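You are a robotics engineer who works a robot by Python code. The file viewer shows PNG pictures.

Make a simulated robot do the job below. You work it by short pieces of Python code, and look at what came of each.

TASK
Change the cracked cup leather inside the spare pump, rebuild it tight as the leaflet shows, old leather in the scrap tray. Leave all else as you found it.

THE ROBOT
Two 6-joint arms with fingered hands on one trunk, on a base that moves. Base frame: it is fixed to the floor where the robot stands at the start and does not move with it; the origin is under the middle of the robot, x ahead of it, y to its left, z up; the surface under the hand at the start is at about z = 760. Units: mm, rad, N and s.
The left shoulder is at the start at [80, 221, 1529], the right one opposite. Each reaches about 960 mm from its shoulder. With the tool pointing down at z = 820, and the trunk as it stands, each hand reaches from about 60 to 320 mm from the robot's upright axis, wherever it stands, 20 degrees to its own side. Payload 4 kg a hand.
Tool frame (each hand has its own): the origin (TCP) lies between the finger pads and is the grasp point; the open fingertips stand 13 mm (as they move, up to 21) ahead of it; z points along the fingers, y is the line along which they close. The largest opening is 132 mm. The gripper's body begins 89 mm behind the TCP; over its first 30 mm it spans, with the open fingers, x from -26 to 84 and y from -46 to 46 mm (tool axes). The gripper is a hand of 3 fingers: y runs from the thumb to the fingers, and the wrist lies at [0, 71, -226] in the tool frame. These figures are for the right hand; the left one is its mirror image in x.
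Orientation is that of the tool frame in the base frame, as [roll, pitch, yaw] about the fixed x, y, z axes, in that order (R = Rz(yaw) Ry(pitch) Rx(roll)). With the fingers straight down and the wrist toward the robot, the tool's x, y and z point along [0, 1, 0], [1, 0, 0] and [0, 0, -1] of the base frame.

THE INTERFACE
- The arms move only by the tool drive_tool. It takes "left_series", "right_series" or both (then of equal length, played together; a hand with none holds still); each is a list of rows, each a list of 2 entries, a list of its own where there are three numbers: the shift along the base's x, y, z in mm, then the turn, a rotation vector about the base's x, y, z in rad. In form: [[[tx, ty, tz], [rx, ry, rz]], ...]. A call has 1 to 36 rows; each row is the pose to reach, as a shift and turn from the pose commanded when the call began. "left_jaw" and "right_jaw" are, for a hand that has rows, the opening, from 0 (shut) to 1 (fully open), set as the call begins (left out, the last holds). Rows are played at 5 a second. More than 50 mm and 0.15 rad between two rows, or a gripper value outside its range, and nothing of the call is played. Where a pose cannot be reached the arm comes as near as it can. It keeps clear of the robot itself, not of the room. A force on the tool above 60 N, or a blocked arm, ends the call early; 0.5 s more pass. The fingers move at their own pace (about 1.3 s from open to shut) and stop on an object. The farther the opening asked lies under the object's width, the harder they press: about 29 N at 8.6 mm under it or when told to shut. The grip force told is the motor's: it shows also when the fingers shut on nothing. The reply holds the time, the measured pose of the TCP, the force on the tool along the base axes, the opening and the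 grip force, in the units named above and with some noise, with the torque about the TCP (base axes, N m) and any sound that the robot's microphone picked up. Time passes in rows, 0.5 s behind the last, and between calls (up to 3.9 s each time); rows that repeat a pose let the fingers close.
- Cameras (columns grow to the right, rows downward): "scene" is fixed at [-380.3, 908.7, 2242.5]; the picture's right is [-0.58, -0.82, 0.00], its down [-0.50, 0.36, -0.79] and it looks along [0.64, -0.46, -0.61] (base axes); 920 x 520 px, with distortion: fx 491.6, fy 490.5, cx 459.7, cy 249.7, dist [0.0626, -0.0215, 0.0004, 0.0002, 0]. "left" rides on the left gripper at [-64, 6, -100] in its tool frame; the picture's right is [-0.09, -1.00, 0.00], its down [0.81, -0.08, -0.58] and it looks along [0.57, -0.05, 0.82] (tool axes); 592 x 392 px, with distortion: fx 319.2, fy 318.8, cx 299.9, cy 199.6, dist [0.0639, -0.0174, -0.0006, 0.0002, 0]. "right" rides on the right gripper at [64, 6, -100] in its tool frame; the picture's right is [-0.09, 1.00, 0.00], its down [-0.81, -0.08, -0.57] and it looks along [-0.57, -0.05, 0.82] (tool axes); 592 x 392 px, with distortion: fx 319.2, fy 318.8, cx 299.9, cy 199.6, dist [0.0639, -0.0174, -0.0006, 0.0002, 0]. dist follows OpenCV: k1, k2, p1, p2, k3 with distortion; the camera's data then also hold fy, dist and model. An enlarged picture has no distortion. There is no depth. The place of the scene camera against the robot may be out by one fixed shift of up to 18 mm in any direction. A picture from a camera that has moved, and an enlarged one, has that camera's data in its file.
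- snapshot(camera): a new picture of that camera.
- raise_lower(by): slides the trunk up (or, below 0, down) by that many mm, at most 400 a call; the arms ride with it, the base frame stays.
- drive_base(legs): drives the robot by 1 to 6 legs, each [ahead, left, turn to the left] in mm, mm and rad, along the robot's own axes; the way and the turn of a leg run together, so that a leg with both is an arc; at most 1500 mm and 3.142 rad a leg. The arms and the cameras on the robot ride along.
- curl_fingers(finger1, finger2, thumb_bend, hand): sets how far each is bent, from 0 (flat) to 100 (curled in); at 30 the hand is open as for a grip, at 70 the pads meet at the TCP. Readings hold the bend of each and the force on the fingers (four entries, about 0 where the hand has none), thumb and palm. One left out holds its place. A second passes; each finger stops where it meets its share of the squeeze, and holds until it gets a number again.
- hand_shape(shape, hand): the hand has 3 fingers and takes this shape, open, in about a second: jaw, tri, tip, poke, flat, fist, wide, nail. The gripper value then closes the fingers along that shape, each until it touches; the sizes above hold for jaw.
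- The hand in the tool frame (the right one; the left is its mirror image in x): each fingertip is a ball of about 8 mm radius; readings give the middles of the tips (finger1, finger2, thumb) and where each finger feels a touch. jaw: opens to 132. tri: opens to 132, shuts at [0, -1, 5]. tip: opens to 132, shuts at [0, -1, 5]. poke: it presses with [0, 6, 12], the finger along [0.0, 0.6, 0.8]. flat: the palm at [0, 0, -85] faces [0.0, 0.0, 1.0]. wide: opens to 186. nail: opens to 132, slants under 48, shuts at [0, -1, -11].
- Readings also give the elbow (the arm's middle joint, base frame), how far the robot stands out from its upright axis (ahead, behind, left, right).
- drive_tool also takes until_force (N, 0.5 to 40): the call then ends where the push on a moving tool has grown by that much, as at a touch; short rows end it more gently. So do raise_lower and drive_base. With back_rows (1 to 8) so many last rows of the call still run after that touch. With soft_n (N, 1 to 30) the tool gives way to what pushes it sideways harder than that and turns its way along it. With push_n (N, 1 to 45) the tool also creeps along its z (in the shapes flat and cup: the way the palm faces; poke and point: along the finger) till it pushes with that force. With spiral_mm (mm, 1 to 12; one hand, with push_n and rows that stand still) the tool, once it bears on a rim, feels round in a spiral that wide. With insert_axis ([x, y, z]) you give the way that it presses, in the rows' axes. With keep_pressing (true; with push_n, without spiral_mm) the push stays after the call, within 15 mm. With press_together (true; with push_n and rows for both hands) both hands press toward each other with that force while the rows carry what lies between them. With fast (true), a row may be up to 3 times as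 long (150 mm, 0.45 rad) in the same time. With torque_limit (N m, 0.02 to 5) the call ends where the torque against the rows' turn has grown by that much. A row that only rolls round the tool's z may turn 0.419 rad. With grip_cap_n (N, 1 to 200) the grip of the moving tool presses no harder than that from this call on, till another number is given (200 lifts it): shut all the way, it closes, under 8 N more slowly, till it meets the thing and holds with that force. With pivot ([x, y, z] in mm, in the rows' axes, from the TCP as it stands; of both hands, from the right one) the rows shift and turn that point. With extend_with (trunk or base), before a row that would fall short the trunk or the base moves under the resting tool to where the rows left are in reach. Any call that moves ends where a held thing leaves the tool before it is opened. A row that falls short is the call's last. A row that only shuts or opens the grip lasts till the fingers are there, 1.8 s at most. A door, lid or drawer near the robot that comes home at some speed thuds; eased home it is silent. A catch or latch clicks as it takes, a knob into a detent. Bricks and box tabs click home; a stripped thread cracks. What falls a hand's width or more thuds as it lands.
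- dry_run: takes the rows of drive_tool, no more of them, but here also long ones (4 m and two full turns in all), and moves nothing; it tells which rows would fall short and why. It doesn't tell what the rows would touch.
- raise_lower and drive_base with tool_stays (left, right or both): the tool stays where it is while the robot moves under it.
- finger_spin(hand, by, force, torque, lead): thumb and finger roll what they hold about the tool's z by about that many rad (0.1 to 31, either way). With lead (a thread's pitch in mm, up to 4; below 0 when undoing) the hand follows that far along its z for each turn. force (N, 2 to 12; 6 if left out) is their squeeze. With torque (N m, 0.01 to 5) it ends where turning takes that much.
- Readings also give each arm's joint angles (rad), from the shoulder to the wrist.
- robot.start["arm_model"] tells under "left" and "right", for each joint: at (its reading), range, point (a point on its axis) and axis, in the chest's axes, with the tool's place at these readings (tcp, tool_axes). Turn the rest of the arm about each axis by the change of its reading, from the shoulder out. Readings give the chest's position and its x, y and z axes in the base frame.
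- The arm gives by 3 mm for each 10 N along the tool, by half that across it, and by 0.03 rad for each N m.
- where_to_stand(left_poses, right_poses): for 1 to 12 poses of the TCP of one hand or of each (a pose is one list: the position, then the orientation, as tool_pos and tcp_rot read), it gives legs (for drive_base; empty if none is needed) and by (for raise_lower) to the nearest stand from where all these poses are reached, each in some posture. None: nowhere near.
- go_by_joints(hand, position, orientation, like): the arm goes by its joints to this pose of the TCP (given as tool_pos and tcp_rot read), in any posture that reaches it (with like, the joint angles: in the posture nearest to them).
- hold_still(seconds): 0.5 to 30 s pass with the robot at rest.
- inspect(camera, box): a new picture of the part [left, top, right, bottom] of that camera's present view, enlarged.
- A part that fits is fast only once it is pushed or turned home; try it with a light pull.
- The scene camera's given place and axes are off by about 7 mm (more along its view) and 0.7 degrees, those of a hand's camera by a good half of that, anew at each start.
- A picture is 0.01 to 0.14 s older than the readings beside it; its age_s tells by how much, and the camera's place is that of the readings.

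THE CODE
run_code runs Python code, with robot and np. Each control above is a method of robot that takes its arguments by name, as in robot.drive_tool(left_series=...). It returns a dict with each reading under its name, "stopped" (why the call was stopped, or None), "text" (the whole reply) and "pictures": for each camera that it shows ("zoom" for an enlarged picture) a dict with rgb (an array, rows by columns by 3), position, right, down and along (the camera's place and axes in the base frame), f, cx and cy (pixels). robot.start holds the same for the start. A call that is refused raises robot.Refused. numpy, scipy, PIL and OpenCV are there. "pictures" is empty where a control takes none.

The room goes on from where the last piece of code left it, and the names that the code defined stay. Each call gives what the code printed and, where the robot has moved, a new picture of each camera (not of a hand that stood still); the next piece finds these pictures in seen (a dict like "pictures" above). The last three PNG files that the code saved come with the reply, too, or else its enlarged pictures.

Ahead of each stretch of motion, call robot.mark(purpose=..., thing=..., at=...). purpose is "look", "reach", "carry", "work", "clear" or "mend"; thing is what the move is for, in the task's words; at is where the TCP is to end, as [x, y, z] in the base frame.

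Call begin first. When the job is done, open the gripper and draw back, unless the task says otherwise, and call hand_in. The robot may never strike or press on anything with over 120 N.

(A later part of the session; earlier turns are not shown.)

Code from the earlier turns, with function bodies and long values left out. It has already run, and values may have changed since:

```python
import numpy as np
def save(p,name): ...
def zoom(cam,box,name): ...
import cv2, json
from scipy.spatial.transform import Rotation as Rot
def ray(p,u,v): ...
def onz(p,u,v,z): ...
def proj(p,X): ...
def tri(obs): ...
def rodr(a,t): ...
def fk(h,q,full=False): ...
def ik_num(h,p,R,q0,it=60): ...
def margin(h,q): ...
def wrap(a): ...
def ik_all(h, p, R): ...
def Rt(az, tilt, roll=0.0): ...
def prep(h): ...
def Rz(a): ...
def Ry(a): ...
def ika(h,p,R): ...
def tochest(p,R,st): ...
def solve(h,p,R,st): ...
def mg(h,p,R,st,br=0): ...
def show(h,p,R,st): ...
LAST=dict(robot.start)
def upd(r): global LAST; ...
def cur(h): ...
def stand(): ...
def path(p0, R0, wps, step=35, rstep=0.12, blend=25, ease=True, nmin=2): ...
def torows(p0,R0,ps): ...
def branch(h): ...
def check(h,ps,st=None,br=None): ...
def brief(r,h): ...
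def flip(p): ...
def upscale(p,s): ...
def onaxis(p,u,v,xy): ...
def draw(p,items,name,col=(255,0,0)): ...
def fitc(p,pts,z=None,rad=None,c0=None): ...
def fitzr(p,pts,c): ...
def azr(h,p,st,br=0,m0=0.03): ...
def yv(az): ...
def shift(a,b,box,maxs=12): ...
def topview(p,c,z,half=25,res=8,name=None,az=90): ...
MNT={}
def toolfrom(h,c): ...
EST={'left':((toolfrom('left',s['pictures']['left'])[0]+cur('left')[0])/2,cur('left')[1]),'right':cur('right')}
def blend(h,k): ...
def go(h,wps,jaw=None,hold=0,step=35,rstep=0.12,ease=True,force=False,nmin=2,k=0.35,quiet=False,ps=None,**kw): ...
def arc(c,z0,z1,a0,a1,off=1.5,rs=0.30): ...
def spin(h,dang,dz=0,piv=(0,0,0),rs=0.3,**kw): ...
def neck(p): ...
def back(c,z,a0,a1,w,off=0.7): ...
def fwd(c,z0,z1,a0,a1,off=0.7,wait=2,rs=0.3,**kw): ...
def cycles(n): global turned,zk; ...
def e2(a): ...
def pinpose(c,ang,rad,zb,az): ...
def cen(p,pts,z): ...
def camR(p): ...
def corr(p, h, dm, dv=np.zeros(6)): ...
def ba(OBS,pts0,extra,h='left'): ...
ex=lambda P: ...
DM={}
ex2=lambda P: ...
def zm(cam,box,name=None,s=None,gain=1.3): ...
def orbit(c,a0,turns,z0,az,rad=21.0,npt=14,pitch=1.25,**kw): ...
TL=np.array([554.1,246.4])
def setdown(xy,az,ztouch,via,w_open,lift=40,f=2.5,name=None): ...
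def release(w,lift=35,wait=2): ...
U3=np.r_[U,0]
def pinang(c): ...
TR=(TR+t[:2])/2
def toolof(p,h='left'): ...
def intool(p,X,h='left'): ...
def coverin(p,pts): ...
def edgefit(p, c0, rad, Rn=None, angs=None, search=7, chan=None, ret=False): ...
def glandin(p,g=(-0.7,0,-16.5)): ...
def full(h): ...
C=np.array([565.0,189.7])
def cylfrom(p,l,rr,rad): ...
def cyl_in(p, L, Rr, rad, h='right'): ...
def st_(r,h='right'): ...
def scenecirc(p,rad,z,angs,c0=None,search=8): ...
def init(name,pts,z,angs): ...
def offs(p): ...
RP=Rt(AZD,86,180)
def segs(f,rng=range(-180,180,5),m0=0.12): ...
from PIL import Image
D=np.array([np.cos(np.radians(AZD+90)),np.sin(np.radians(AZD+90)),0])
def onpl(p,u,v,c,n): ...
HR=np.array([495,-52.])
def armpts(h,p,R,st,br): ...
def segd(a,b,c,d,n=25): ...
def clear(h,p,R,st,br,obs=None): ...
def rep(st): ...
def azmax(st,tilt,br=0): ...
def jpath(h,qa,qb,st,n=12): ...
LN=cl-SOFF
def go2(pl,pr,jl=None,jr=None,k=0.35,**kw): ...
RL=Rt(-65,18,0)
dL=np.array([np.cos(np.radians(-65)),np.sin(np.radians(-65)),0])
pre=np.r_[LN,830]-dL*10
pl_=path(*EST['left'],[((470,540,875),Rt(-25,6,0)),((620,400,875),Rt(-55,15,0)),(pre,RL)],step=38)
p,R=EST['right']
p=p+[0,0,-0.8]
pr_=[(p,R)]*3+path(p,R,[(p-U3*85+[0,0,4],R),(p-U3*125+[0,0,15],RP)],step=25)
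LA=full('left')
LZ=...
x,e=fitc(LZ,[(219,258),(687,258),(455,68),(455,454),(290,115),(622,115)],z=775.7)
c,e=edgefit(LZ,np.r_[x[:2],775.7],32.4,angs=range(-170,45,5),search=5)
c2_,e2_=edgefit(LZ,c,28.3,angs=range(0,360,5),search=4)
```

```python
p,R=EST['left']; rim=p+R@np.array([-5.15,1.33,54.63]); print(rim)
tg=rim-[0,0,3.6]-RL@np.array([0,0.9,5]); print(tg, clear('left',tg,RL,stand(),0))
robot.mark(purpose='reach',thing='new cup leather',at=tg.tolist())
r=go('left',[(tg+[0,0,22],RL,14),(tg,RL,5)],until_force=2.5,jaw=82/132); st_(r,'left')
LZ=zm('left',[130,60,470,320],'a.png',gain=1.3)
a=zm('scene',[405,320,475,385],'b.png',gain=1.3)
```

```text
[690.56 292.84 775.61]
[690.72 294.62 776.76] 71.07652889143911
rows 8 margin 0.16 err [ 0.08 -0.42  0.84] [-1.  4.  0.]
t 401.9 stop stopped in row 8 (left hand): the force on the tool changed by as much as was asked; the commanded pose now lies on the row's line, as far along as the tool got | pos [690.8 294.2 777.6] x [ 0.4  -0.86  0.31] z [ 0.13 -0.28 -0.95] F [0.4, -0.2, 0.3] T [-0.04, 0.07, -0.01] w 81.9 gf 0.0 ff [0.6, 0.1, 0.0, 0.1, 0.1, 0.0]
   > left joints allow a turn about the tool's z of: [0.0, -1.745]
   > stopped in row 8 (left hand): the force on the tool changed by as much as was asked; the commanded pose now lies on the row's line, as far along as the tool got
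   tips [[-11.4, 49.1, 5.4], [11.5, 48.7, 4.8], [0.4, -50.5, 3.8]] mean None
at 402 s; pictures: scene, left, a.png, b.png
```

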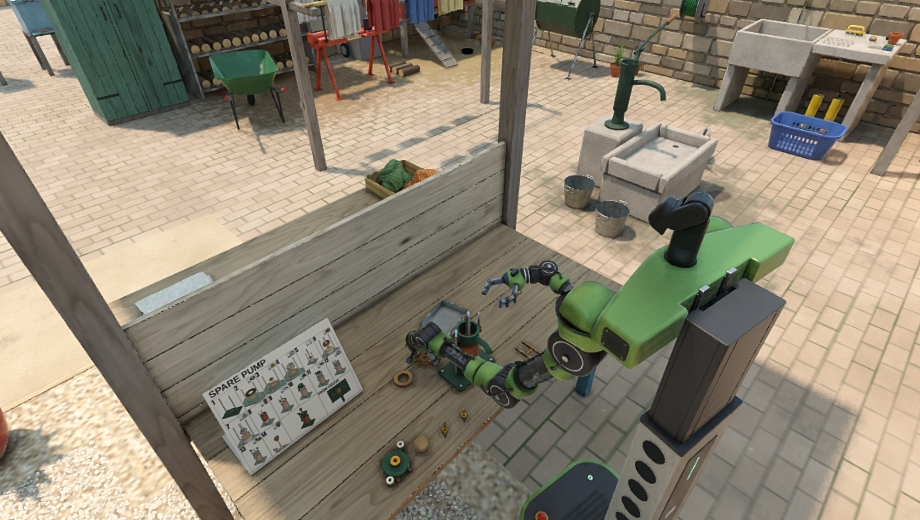

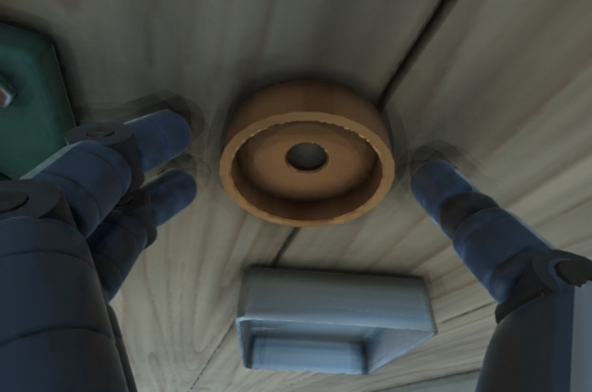

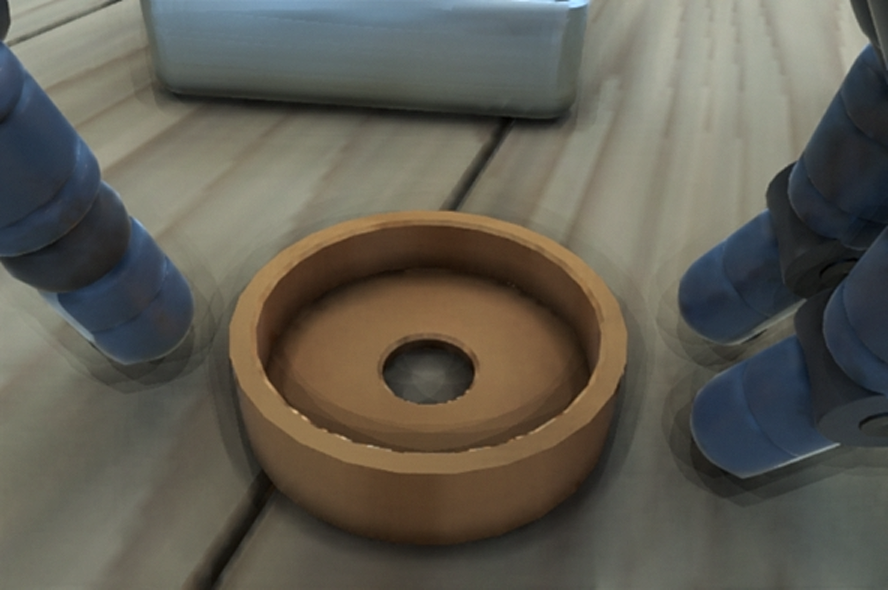

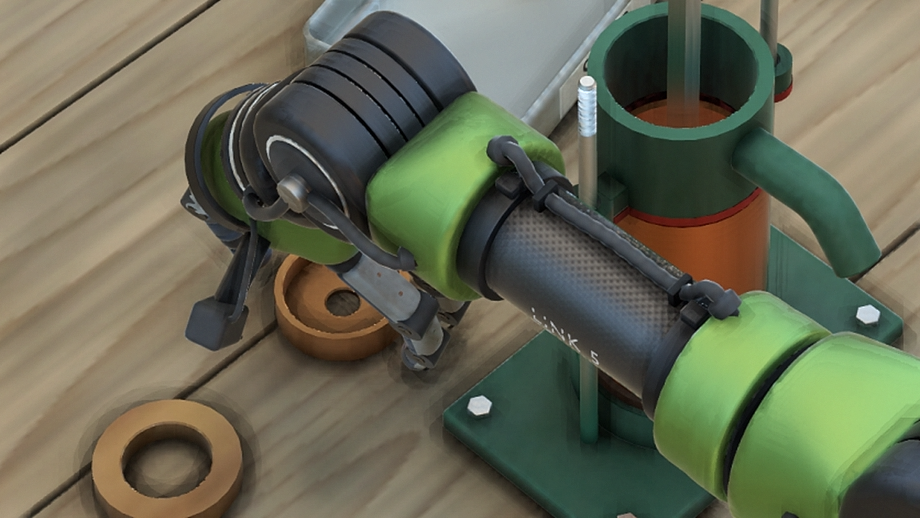

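```python
def leather_in(p,pts,h='left',rad=32.4,name='a.png',Rn=None):
    t,R=toolof(p,h)
    x,e=fitc(p,pts,rad=rad,c0=t[2]-2)
    c,e=edgefit(p,x,rad,angs=range(0,360,5),search=4,Rn=Rn)
    if name: draw(p,[(c,rad) if Rn is None else (c,rad,Rn)],name)
    return c,e,intool(p,c,h)
c,e,ct=leather_in(LZ,[(230,345),(627,350),(430,210),(430,473),(290,245),(570,245)]); print(c,e,ct)
print('centre 3.6 below rim in tool',ct+EST['left'][1].T@[0,0,-3.6])
```

```text
[692.78 292.87 775.3 ] 0.23 [ 2.53 -0.55  4.76]
centre 3.6 below rim in tool [ 1.43 -0.57  8.19]
at 402 s; pictures: a.png
```

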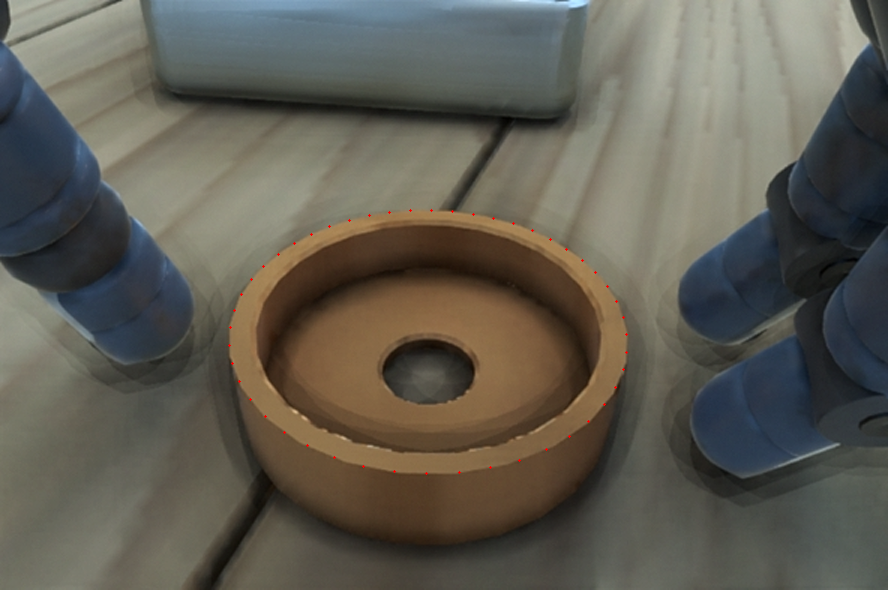

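```python
p,R=EST['left']
for t,a in [(18,-65),(13,-65),(13,-70),(13,-73),(14,-72)]:
    Rn=Rt(a,t,0); s,e,w=armpts('left',p,Rn,stand(),0)
    o=(np.r_[TL,780],np.r_[TL,1006])
    print(t,a,'mg',mg('left',p,Rn,stand(),0).round(2),'wrist',w.round(0),'d wrist',segd(w,w,*o).round(0),'d forearm',segd(e,w,*o).round(0),'elbow',e.round(0))
print(LAST['left_elbow'])
```

```text
18 -65 mg 0.16 wrist [597. 328. 992.] d wrist 92.0 d forearm 71.0 elbow [ 264.  258. 1039.]
13 -65 mg 0.21 wrist [605. 310. 997.] d wrist 82.0 d forearm 54.0 elbow [ 269.  252. 1041.]
13 -70 mg 0.07 wrist [607. 318. 997.] d wrist 89.0 d forearm 61.0 elbow [ 272.  255. 1043.]
13 -73 mg -0.01 wrist [608. 322. 997.] d wrist 93.0 d forearm 64.0 elbow [ 274.  257. 1045.]
14 -72 mg 0.01 wrist [607. 324. 996.] d wrist 94.0 d forearm 66.0 elbow [ 272.  258. 1044.]
[260.8, 258.0, 1037.5]
at 402 s; pictures: none, as the robot has not moved
```

```python
p,R=EST['left']; rim=p+R@ct; low=(p+R@np.array([-11.5,45,5]))[2]
RL=Rt(-70,14,0)
tg=rim-RL@np.array([0,0.6,5]); tg[2]+= low+0.2-(tg+RL@np.array([-11.5,45,5]))[2]
print(p,tg,'tips z rel rim',[(tg+RL@np.array(t))[2]-rim[2] for t in [(-11.5,35,5),(0,-35,4),(11.5,35,5)]])
robot.mark(purpose='reach',thing='new cup leather',at=tg.tolist())
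r=go('left',[(tg,RL)],hold=9,jaw=52/132,grip_cap_n=4,k=0.2); st_(r,'left'); print(r.get('left_touch'))
LZ=zm('left',[130,60,470,320],'a.png',gain=1.3)
```

```text
[690.8 294.2 777.6] [693.07 292.25 777.33] tips z rel rim [np.float64(-4.146796839093781), np.float64(-0.3943993134215589), np.float64(1.417406759698565)]
rows 11 margin 0.07 err [-1.57 -0.15  1.17] [-0. -4. -1.]
t 404.3 stop None | pos [691.5 292.1 778.5] x [ 0.33 -0.91  0.24] z [ 0.09 -0.23 -0.97] F [-0.4, -1.1, 0.6] T [-0.02, 0.0, 0.0] w 57.8 gf 4.4 ff [2.9, 1.9, 0.0, 0.0, 3.9, 0.0]
   > left joints allow a turn about the tool's z of: [0.0, -1.745]
   tips [[-11.7, 38.2, 4.5], [12.0, 36.5, 4.8], [0.2, -38.3, 4.6]] mean [-0.39, 0.14, 0.77]
[[-12.9, 33.8, 7.4], [8.6, 31.1, 5.0], [0.4, -30.8, 4.1]]
at 404 s; pictures: scene, left, a.png
```

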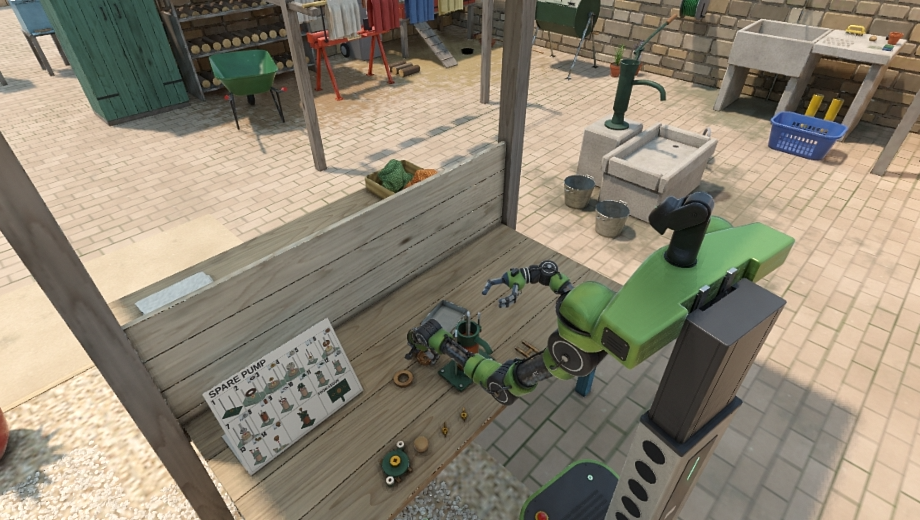

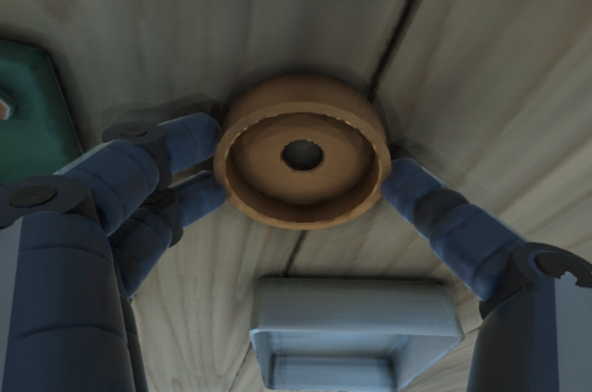

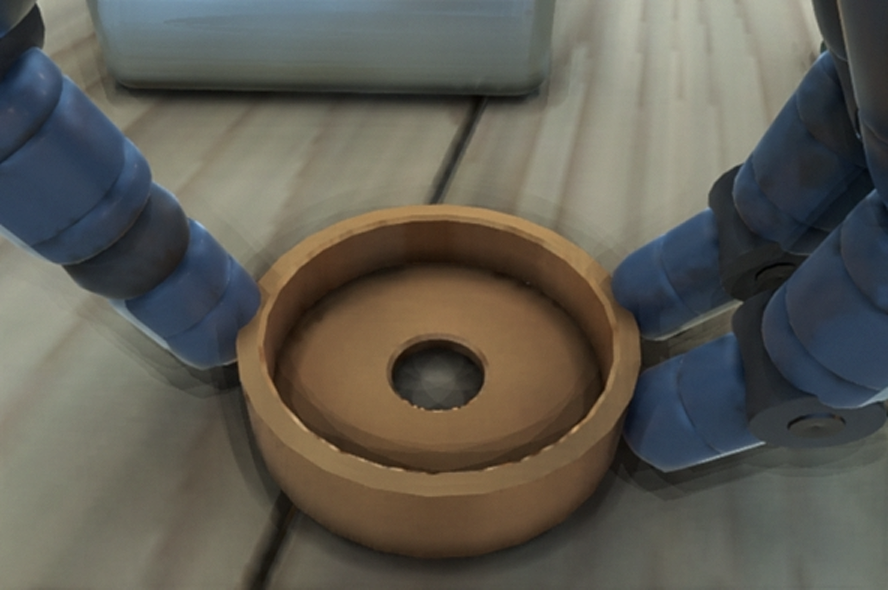

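```python
LG0=LZ
p,R=EST['left']
robot.mark(purpose='carry',thing='new cup leather',at=(p+[0,0,30]).tolist())
r=go('left',[(p+[0,0,8],R,5),(p+[0,3,30],R,10)],k=0.2); st_(r,'left'); print(r.get('left_touch'))
LZ=zm('left',[130,60,470,320],'a.png',gain=1.3)
for bx in [(380,325,495,420),(340,195,540,260),(340,455,540,510),(232,300,285,400),(595,300,645,400)]: print(shift(LG0,LZ,bx,25))
```

```text
rows 5 margin 0.07 err [0.44 1.58 1.13] [-1. -6. -0.]
t 405.8 stop None | pos [693.2 296.8 808.7] x [ 0.33 -0.91  0.24] z [ 0.09 -0.23 -0.97] F [0.0, -0.1, -0.4] T [0.0, 0.01, 0.02] w 57.9 gf 4.1 ff [2.1, 1.8, 0.1, 0.0, 4.0, 0.0]
   > left joints allow a turn about the tool's z of: [0.0, -1.92]
   tips [[-11.7, 38.2, 4.5], [12.0, 36.5, 4.8], [0.2, -38.3, 4.6]] mean None
[[-10.8, 31.1, 5.1], [9.0, 31.2, 4.7], [0.4, -29.9, 4.4]]
(array([-0.22, -0.54]), 0.883)
(array([-0.86,  0.15]), 0.949)
(array([-0.59,  1.01]), 0.892)
(array([-0.28, -0.11]), 0.778)
(array([-0.91,  1.03]), 0.815)
at 406 s; pictures: scene, left, a.png
```

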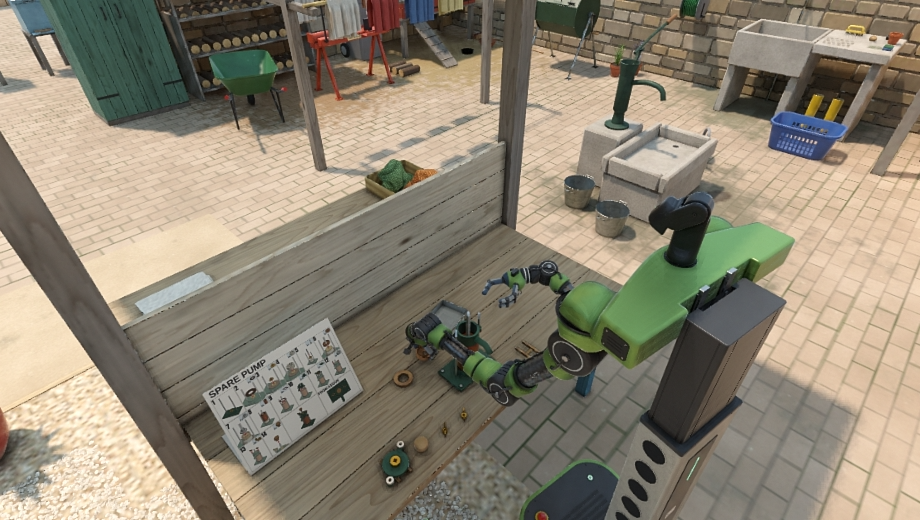

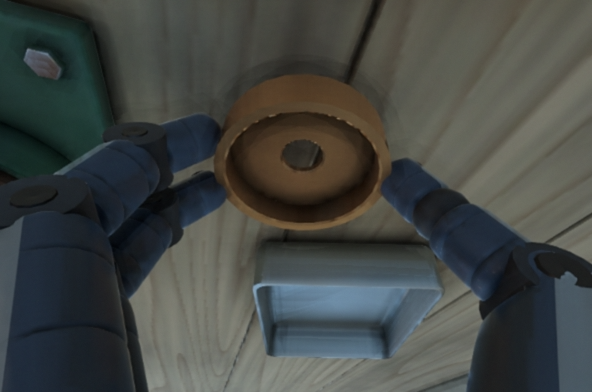

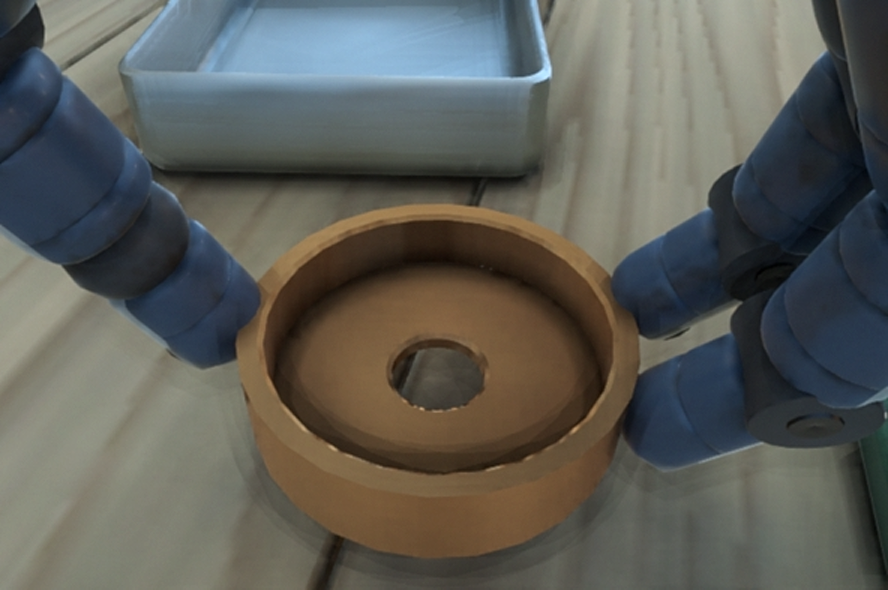

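```python
ST2=(170,-115,0,1366)
PK=np.array([520,520,835.]); RK=Rt(-3,14,0)
p,R=EST['left']
ps=path(p,R,[(p+[-12,30,30],Rt(-64,14,0)),((610,430,850),Rt(-35,14,0)),(PK,RK)],step=30,rstep=0.1)
print(check('left',ps).round(2),[clear('left',*x,stand(),0).round(0) for x in ps])
print([(mg('left',PK,RK,st,0).round(2),clear('left',PK,RK,st,0).round(0)) for st in [stand(),(85,-57,0,1366),ST2]])
robot.mark(purpose='carry',thing='new cup leather',at=PK.tolist())
r=go('left',[],ps=ps)
LZ=zm('left',[130,60,470,320],'a.png',gain=1.3)
for bx in [(380,325,495,420),(340,195,540,260),(340,455,540,510)]: print(shift(LG0,LZ,bx,25))
print(LAST['robot x, y, heading'])
```

```text
[0.1  0.15 0.23 0.3  0.37 0.44 0.51 0.57 0.64 0.71 0.78 0.79 0.77 0.76] [np.float64(78.0), np.float64(96.0), np.float64(108.0), np.float64(121.0), np.float64(134.0), np.float64(147.0), np.float64(160.0), np.float64(171.0), np.float64(181.0), np.float64(191.0), np.float64(201.0), np.float64(212.0), np.float64(222.0), np.float64(228.0)]
[(np.float64(0.76), np.float64(228.0)), (np.float64(0.72), np.float64(215.0)), (np.float64(0.47), np.float64(189.0))]
rows 14 margin 0.10 err [ 1.8  0.6 -1.1] [ 3.  5. -0.]
t 409.0 stop None | pos [521.8 520.6 833.9] x [ 0.97 -0.05  0.24] z [ 0.24 -0.01 -0.97] F [1.1, 0.2, 0.1] T [-0.02, 0.01, -0.01] w 57.9 gf 4.6 ff [2.1, 1.7, 0.0, 0.1, 4.1, 0.0]
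   > left joints allow a turn about the tool's z of: [0.698, -1.222]
(array([  3.17, -16.34]), 0.229)
(array([-0.06, -0.53]), 0.943)
(array([-2.  ,  1.14]), 0.953)
[3.4, -1.0, 0.0]
at 409 s; pictures: scene, left, a.png
```

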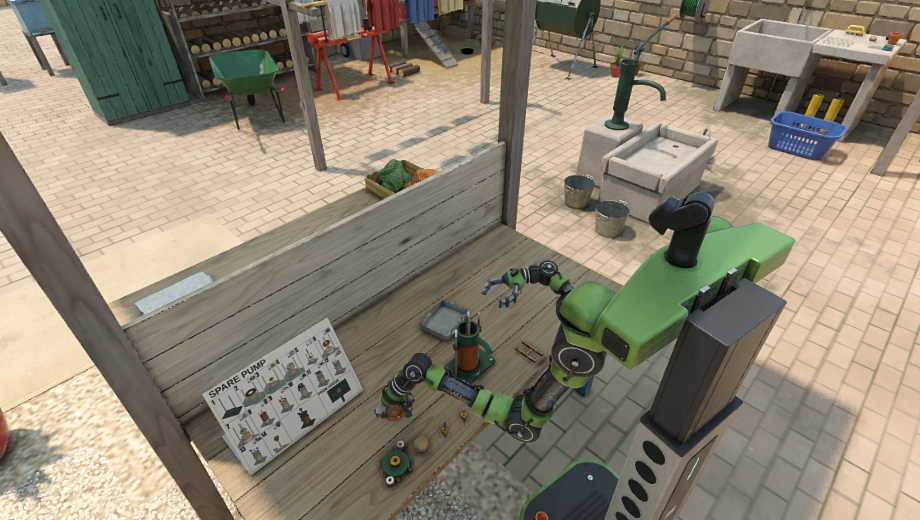

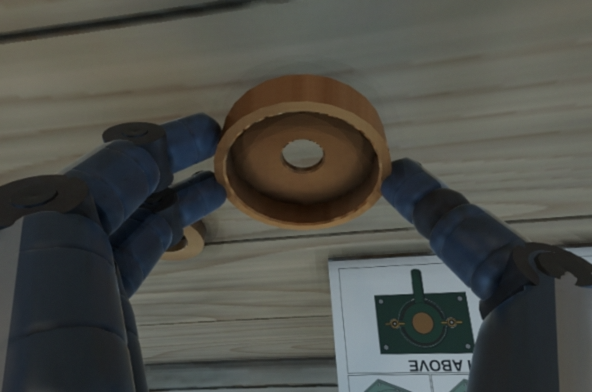

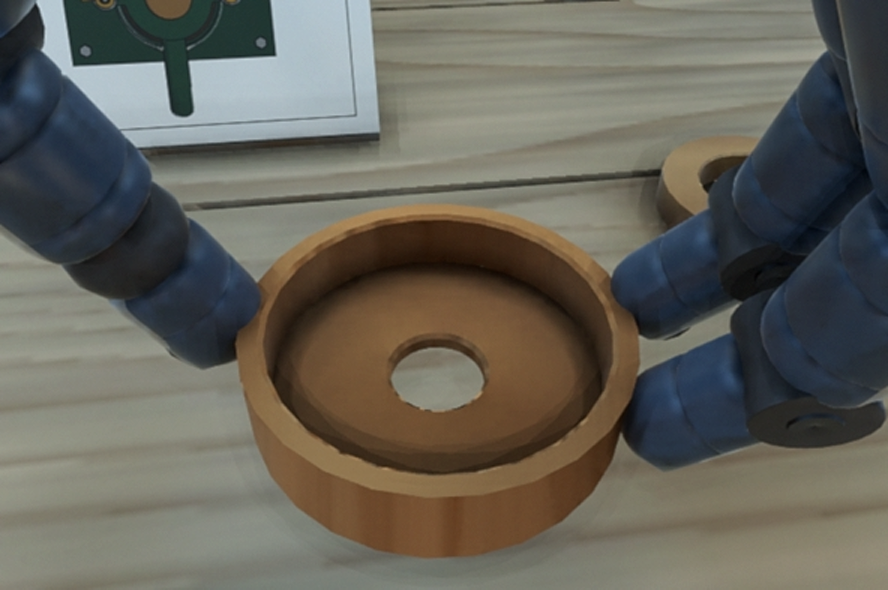

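```python
robot.mark(purpose='reach',thing='pump head',at=[755,-55,1031])
r=upd(robot.drive_base(legs=[[167,-114,0]],tool_stays='left'))
print(r['text'][-1500:])
EST['left']=cur('left'); EST['right']=cur('right'); print(stand(),EST)
```

```text
t: 413.7
left_tool_pos: [520.4, 524.2, 834.3]
left_tcp_rot: [-3.138, -0.239, -0.054]
left_contact_force: [-0.2, 0.3, -0.5]
left_torque: [-0.03, 0.03, 0.01]
left_grip_width: 57.9
left_gripper_force: 3.5
left_shape: tip
left_bend: [52.0, 52.0, 53.0]
left_finger forces: [1.9, 1.8, 0.0, 0.0, 3.9, 0.0]
left_fingertips: [[-11.7, 38.2, 4.5], [12.0, 36.5, 4.8], [0.2, -38.3, 4.6]]
left_touch: [[-10.5, 31.2, 4.9], [8.9, 31.5, 5.1], [0.7, -30.8, 4.3]]
left_joint angles: [1.016, 0.075, 0.0, 1.78, -0.166, -1.136, -2.539]
left_elbow: [284.4, 162.5, 997.6]
right_tool_pos: [756.8, -51.1, 1031.6]
right_tcp_rot: [3.088, 1.498, -1.433]
right_contact_force: [0.2, -0.2, -0.2]
right_torque: [0.02, -0.04, 0.0]
right_grip_width: 59.5
right_gripper_force: 0.1
right_shape: jaw
right_bend: [52.0, 52.0, 52.0]
right_finger forces: [0.0, 0.0, 0.0, 0.0, 0.0, 0.1]
right_fingertips: [[11.8, 36.5, 5.1], [-12.0, 38.5, 4.9], [0.6, -38.9, 4.1]]
right_joint angles: [-0.094, 0.276, 0.0, 1.499, -1.772, 0.997, 0.234]
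right_elbow: [389.1, -323.2, 1016.0]
trunk travel left (down, up): [-619.0, 221.0]
robot x, y, heading: [166.9, -110.1, 0.001]
stands out: [668.0, 290.0, 708.0, 297.0]
chest position: [171.5, -110.2, 1366.0]
chest axes: [[1.0, 0.0019, -0.002], [-0.0019, 1.0, -0.0012], [0.002, 0.0012, 1.0]]
(171.5, -110.2, np.float64(0.0018999977136716188), 1366.0) {'left': (array([520.4, 524.2, 834.3]), array([[ 0.97, -0.05,  0.24],
       [-0.05, -1.  , -0.01],
       [ 0.24, -0.  , -0.97]])), 'right': (array([ 756.8,  -51.1, 1031.6]), array([[ 0.01, -0.98, -0.19],
       [-0.07, -0.19,  0.98],
       [-1.  ,  0.  , -0.07]]))}
at 414 s; pictures: scene, right, left
```

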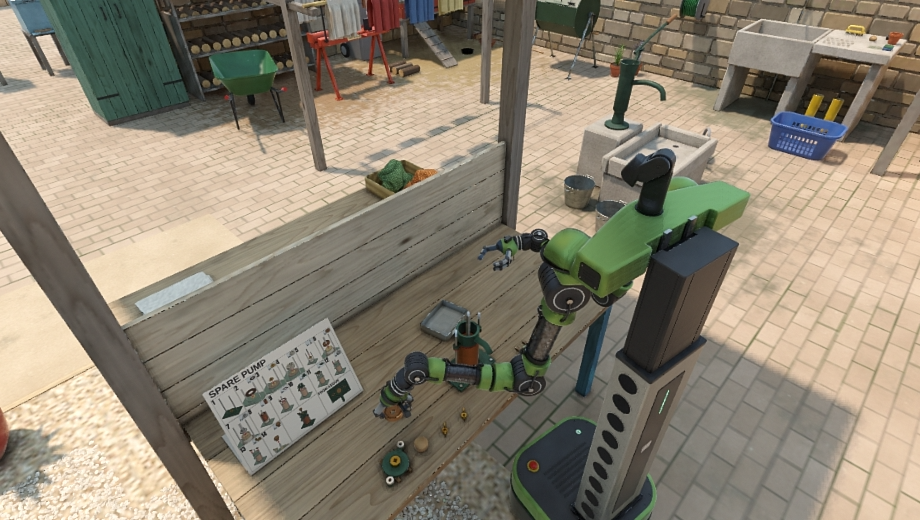

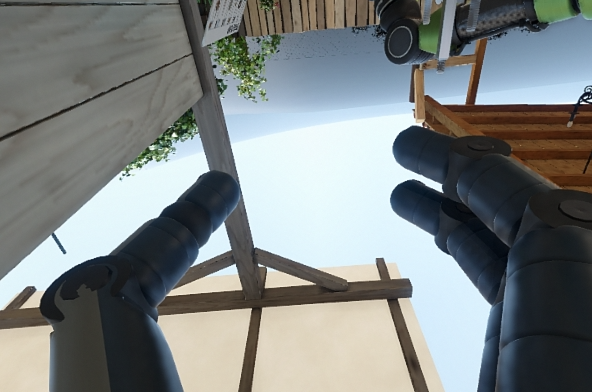

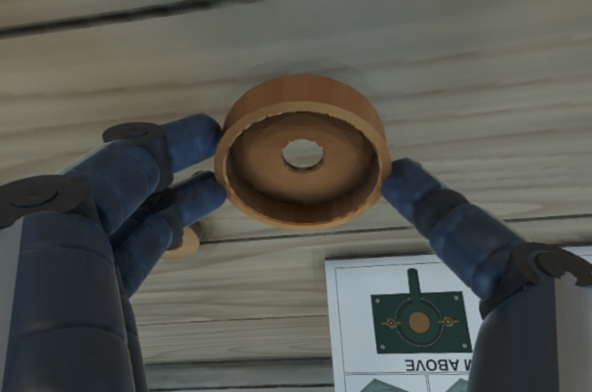

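```python
s=robot.snapshot(camera='scene')['pictures']['scene']
print('wall foot',[onz(s,u,v,760).round(0) for u,v in [(505,226),(440,268),(380,308)]])
st=stand(); qa=np.array(LAST['right_joint angles'])
for pe,Re in [((640,-100,1000),Rt(70,72,-8)),((620,-90,1000),Rt(60,72,-8)),((640,-90,1000),Rt(50,72,-8))]:
    qb=solve('right',pe,Re,st)[0]; print(qb.round(2))
    print('   ',[p.round(0).tolist() for p,R in jpath('right',qa,qb,st,9)])
z=zm('scene',[380,200,560,380],'a.png',gain=1.3)
```

```text
wall foot [array([1204., -508.,  760.]), array([1116.,  -41.,  760.]), array([1042.,  314.,  760.])]
[-0.03  0.04  0.    1.89  1.37 -2.01  0.36]
    [[754.0, -52.0, 1034.0], [809.0, -93.0, 1139.0], [858.0, -183.0, 1194.0], [896.0, -276.0, 1178.0], [914.0, -324.0, 1104.0], [901.0, -304.0, 1015.0], [849.0, -230.0, 958.0], [757.0, -146.0, 957.0], [639.0, -100.0, 1000.0]]
[-0.08 -0.11  0.    2.06  1.31 -1.81  0.42]
    [[754.0, -52.0, 1034.0], [796.0, -87.0, 1136.0], [834.0, -169.0, 1194.0], [864.0, -257.0, 1187.0], [880.0, -309.0, 1124.0], [870.0, -298.0, 1040.0], [823.0, -233.0, 979.0], [736.0, -149.0, 966.0], [619.0, -89.0, 1000.0]]
[-0.11 -0.16  0.    2.1   1.24 -1.62  0.48]
    [[754.0, -52.0, 1034.0], [788.0, -82.0, 1133.0], [820.0, -156.0, 1195.0], [848.0, -240.0, 1196.0], [864.0, -294.0, 1144.0], [860.0, -293.0, 1066.0], [823.0, -239.0, 1001.0], [747.0, -158.0, 977.0], [639.0, -89.0, 1000.0]]
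at 414 s; pictures: a.png
```

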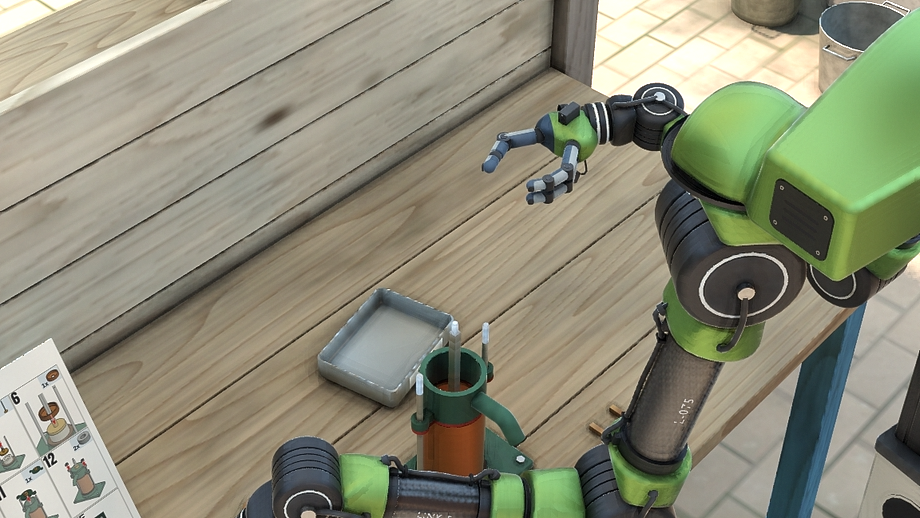

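```python
pe=np.array([625,-70,1000.]); Re=Rt(62,72,-8)
qb=solve('right',pe,Re,stand())[0]; print(qb.round(2))
robot.mark(purpose='reach',thing='pump head',at=pe.tolist())
r=upd(robot.go_by_joints(hand='right',position=pe.tolist(),orientation=Rot.from_matrix(Re).as_euler('xyz').tolist(),like=qb.tolist()))
brief(r,'right'); print(LAST['right_joint angles'],stand())
EST['right']=(pe,Re); blend('right',0.4); print(EST['right'][0])
RA=full('right'); save(RA,'a.png')
```

```text
[-0.13 -0.08  0.    2.02  1.3  -1.8   0.42]
t 418.5 stop None | pos [ 625.6  -69.5 1000.5] x [0.02 0.33 0.94] z [ 0.45  0.84 -0.31] F [0.7, 0.3, -0.4] T [-0.03, 0.01, -0.05] w 59.6 gf 0.1 ff [0.1, 0.0, 0.1, 0.1, 0.0, 0.0]
[-0.122, -0.082, 0.0, 2.03, 1.307, -1.799, 0.429] (172.6, -111.5, np.float64(0.0018999977136716188), 1366.4)
[ 625.24  -69.8  1000.2 ]
at 419 s; pictures: scene, right, a.png
```

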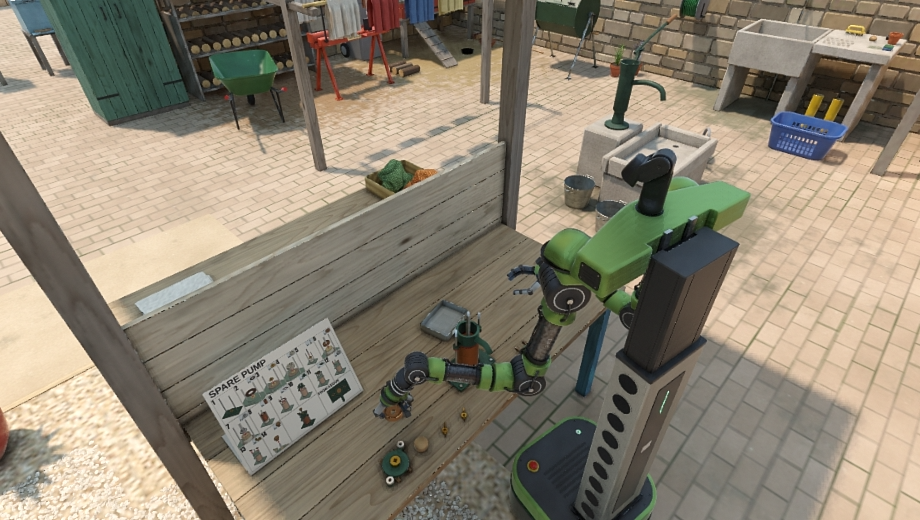

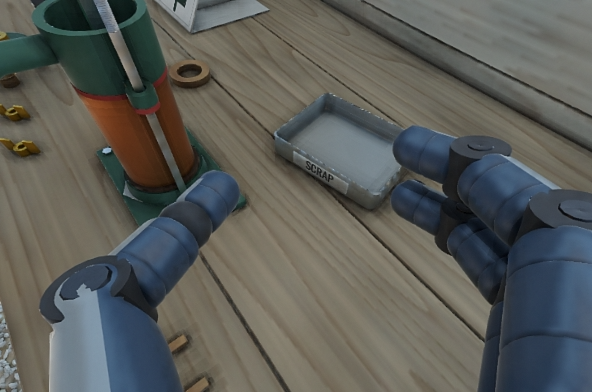

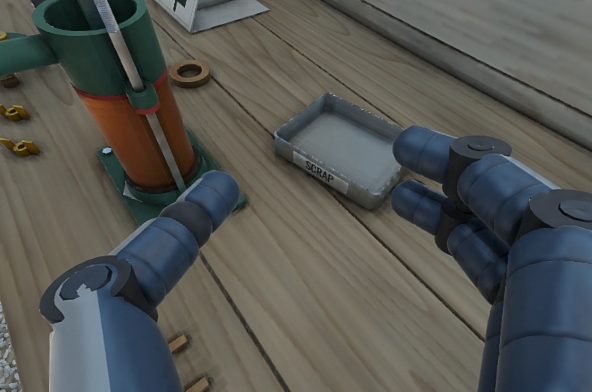

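```python
RZ=zm('right',[0,0,200,130],'a.png',gain=1.5)
print(MNT,DM)
draw(RA,[(np.r_[C,967.5],41),(np.r_[C,916],41),(np.r_[TR,929],11),(np.r_[C,787],40),(np.r_[HR,770],3),((482,-44,770),5)],'b.png')
```

```text
{'left': (array([-63.9 ,   5.99, -98.61]), array([[-0.09,  0.82,  0.57],
       [-1.  , -0.08, -0.05],
       [ 0.  , -0.57,  0.82]])), 'right': (array([  62.9 ,    5.29, -100.9 ]), array([[-0.09, -0.82, -0.57],
       [ 1.  , -0.08, -0.05],
       [-0.  , -0.57,  0.82]]))} {'left': array([ 2.56,  1.75, -0.08,  0.  ,  0.  ,  0.  ])}
at 419 s; pictures: a.png, b.png
```

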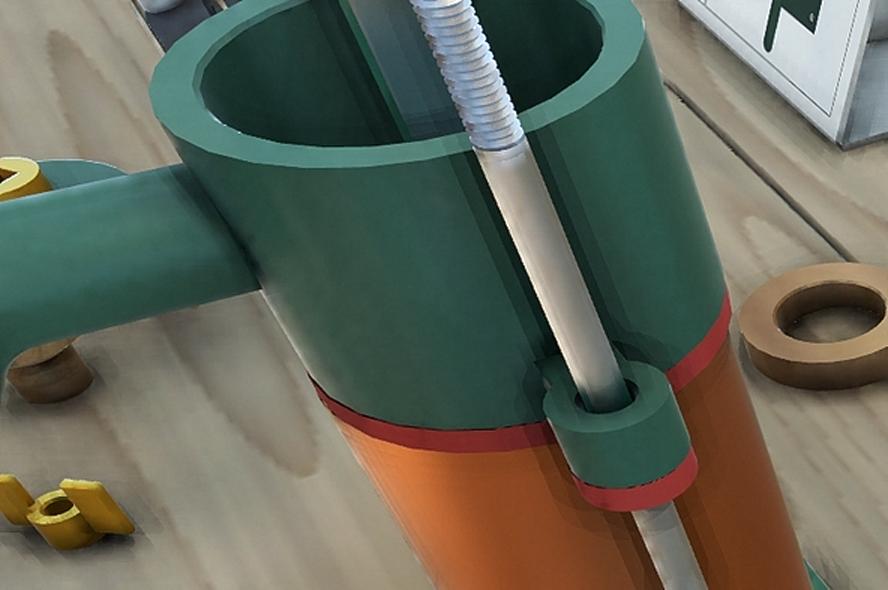

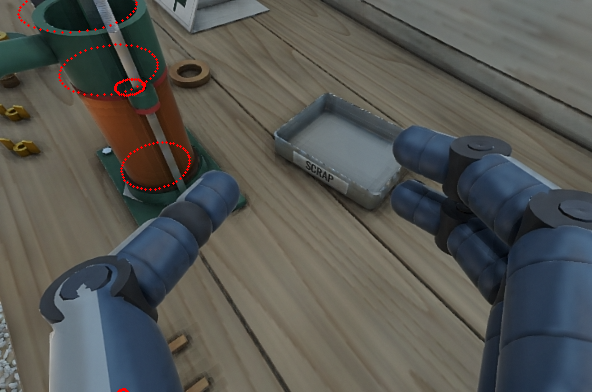

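```python
def tips_pic(h,name):
    p=robot.inspect(camera=h,box=[150,90,460,260])['pictures']['zoom']; p=dict(p); p['isflip']=False
    if h in DM: p=corr(p,h,DM[h])
    p=upscale(p,2.0); p['rgb']=np.clip(p['rgb']*1.6,0,255).astype(np.uint8)
    t,R=toolof(p,h); im=np.ascontiguousarray(p['rgb']).copy()
    for tp in LAST[h+'_fingertips']:
        X=t+R@np.array(tp); u,v=proj(p,X)[0]; d=np.linalg.norm(X-p['position']); 
        n=(X-p['position'])/d; a=np.cross(n,[0,0,1.]); a/=np.linalg.norm(a); b=np.cross(n,a)
        for q in proj(p,[X+8*(np.cos(s)*a+np.sin(s)*b) for s in np.linspace(0,6.28,60)]): cv2.circle(im,(int(round(q[0])),int(round(q[1]))),1,(255,0,0),-1)
        cv2.circle(im,(int(u),int(v)),2,(255,255,0),-1)
    Image.fromarray(im).save(name); return p
TPR=tips_pic('right','a.png'); TPL=tips_pic('left','b.png')
print(LAST['right_fingertips'],LAST['left_fingertips'],DM['left'].round(5)*1000)
```

```text
[[12.0, 38.3, 5.0], [-12.0, 38.5, 4.9], [0.6, -38.9, 4.1]] [[-11.7, 38.2, 4.5], [12.0, 36.5, 4.8], [0.2, -38.3, 4.6]] [2561.62 1751.98  -82.2     3.62    0.78    4.69]
at 419 s; pictures: a.png, b.png
```

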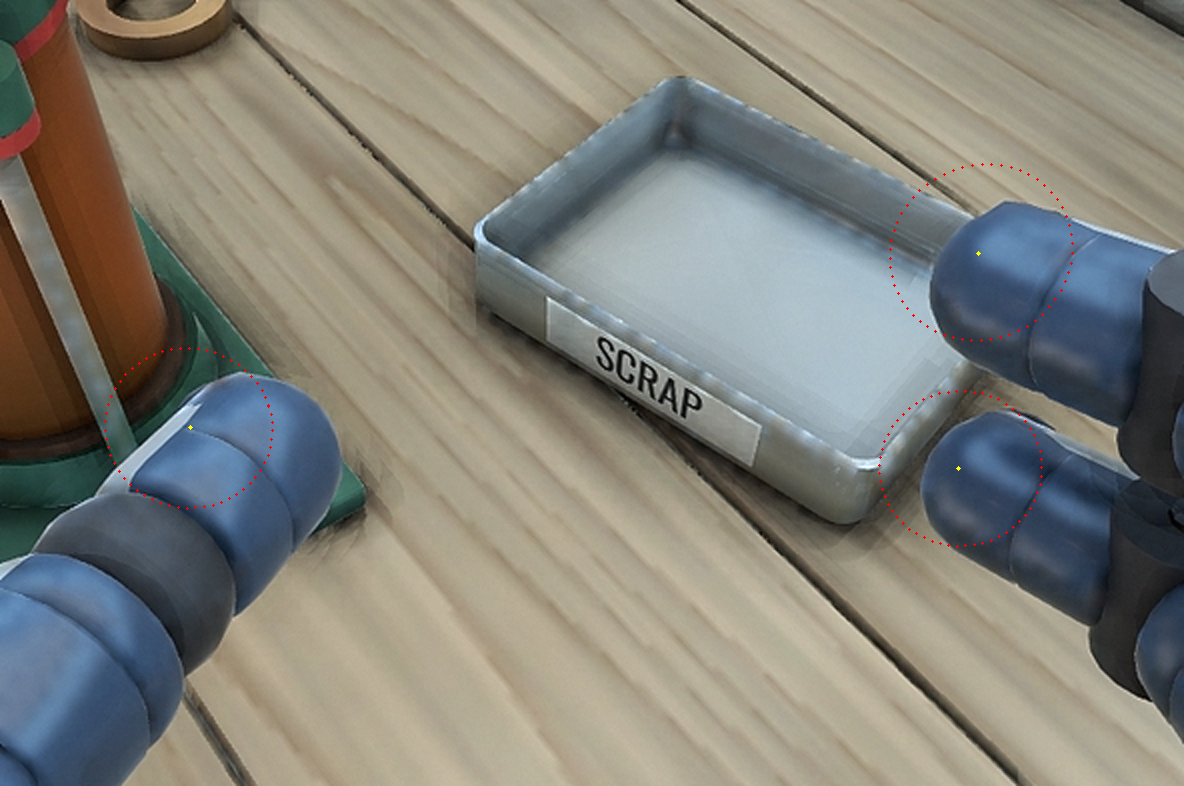

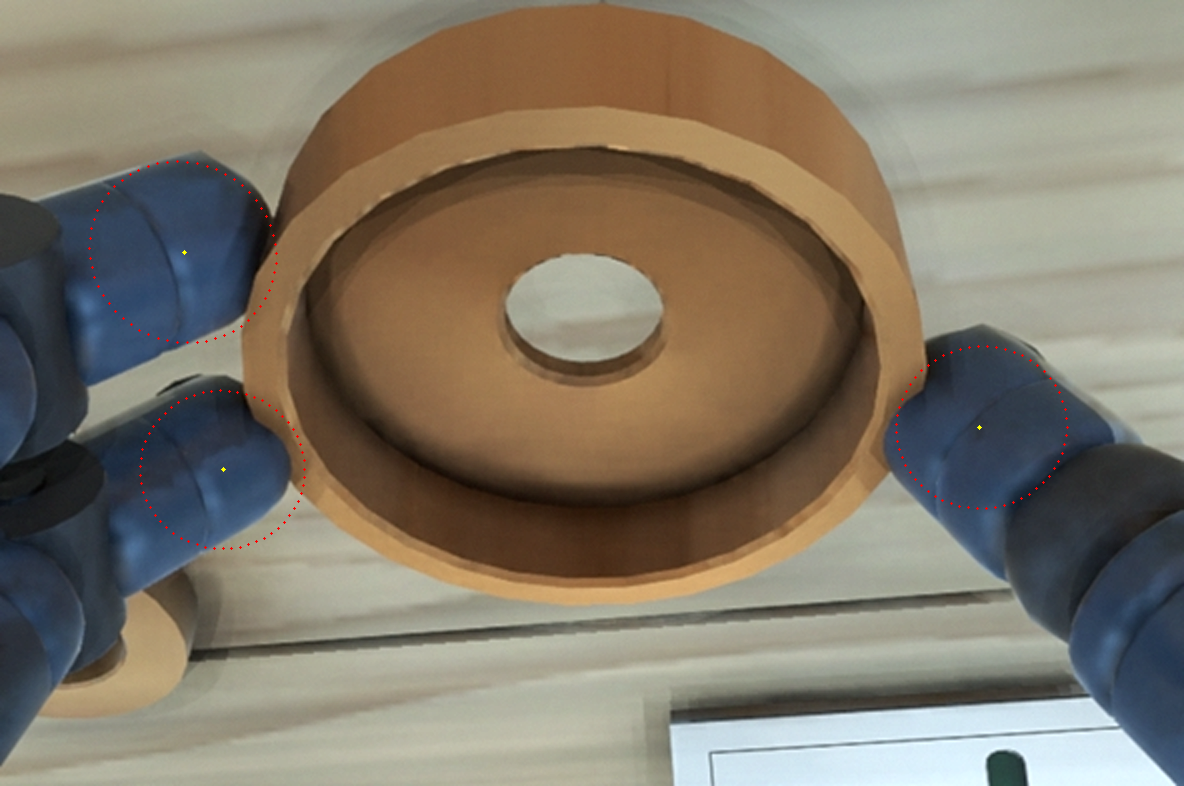

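```python
Rm=MNT['right'][1]
DM['right']=np.r_[Rm@np.array([-4.4,-3.5,-2.5]),0,0,0]; print(DM['right'])
RZ=zm('right',[0,0,230,230],None,gain=1.5)
draw(RZ,[(np.r_[C,967.5],41),(np.r_[C,967.5],34),(np.r_[C,916],41),(np.r_[TR,929],11),(np.r_[C,787],40),(np.r_[TR,980],4),(np.r_[TR,772],4)],'a.png')
TPR=tips_pic('right','b.png')
print(toolof(RZ,'right')[0],EST['right'][0])
```

```text
[ 4.69 -3.99 -0.04  0.    0.    0.  ]
[ 625.66  -69.72 1000.5 ] [ 625.24  -69.8  1000.2 ]
at 419 s; pictures: a.png, b.png
```

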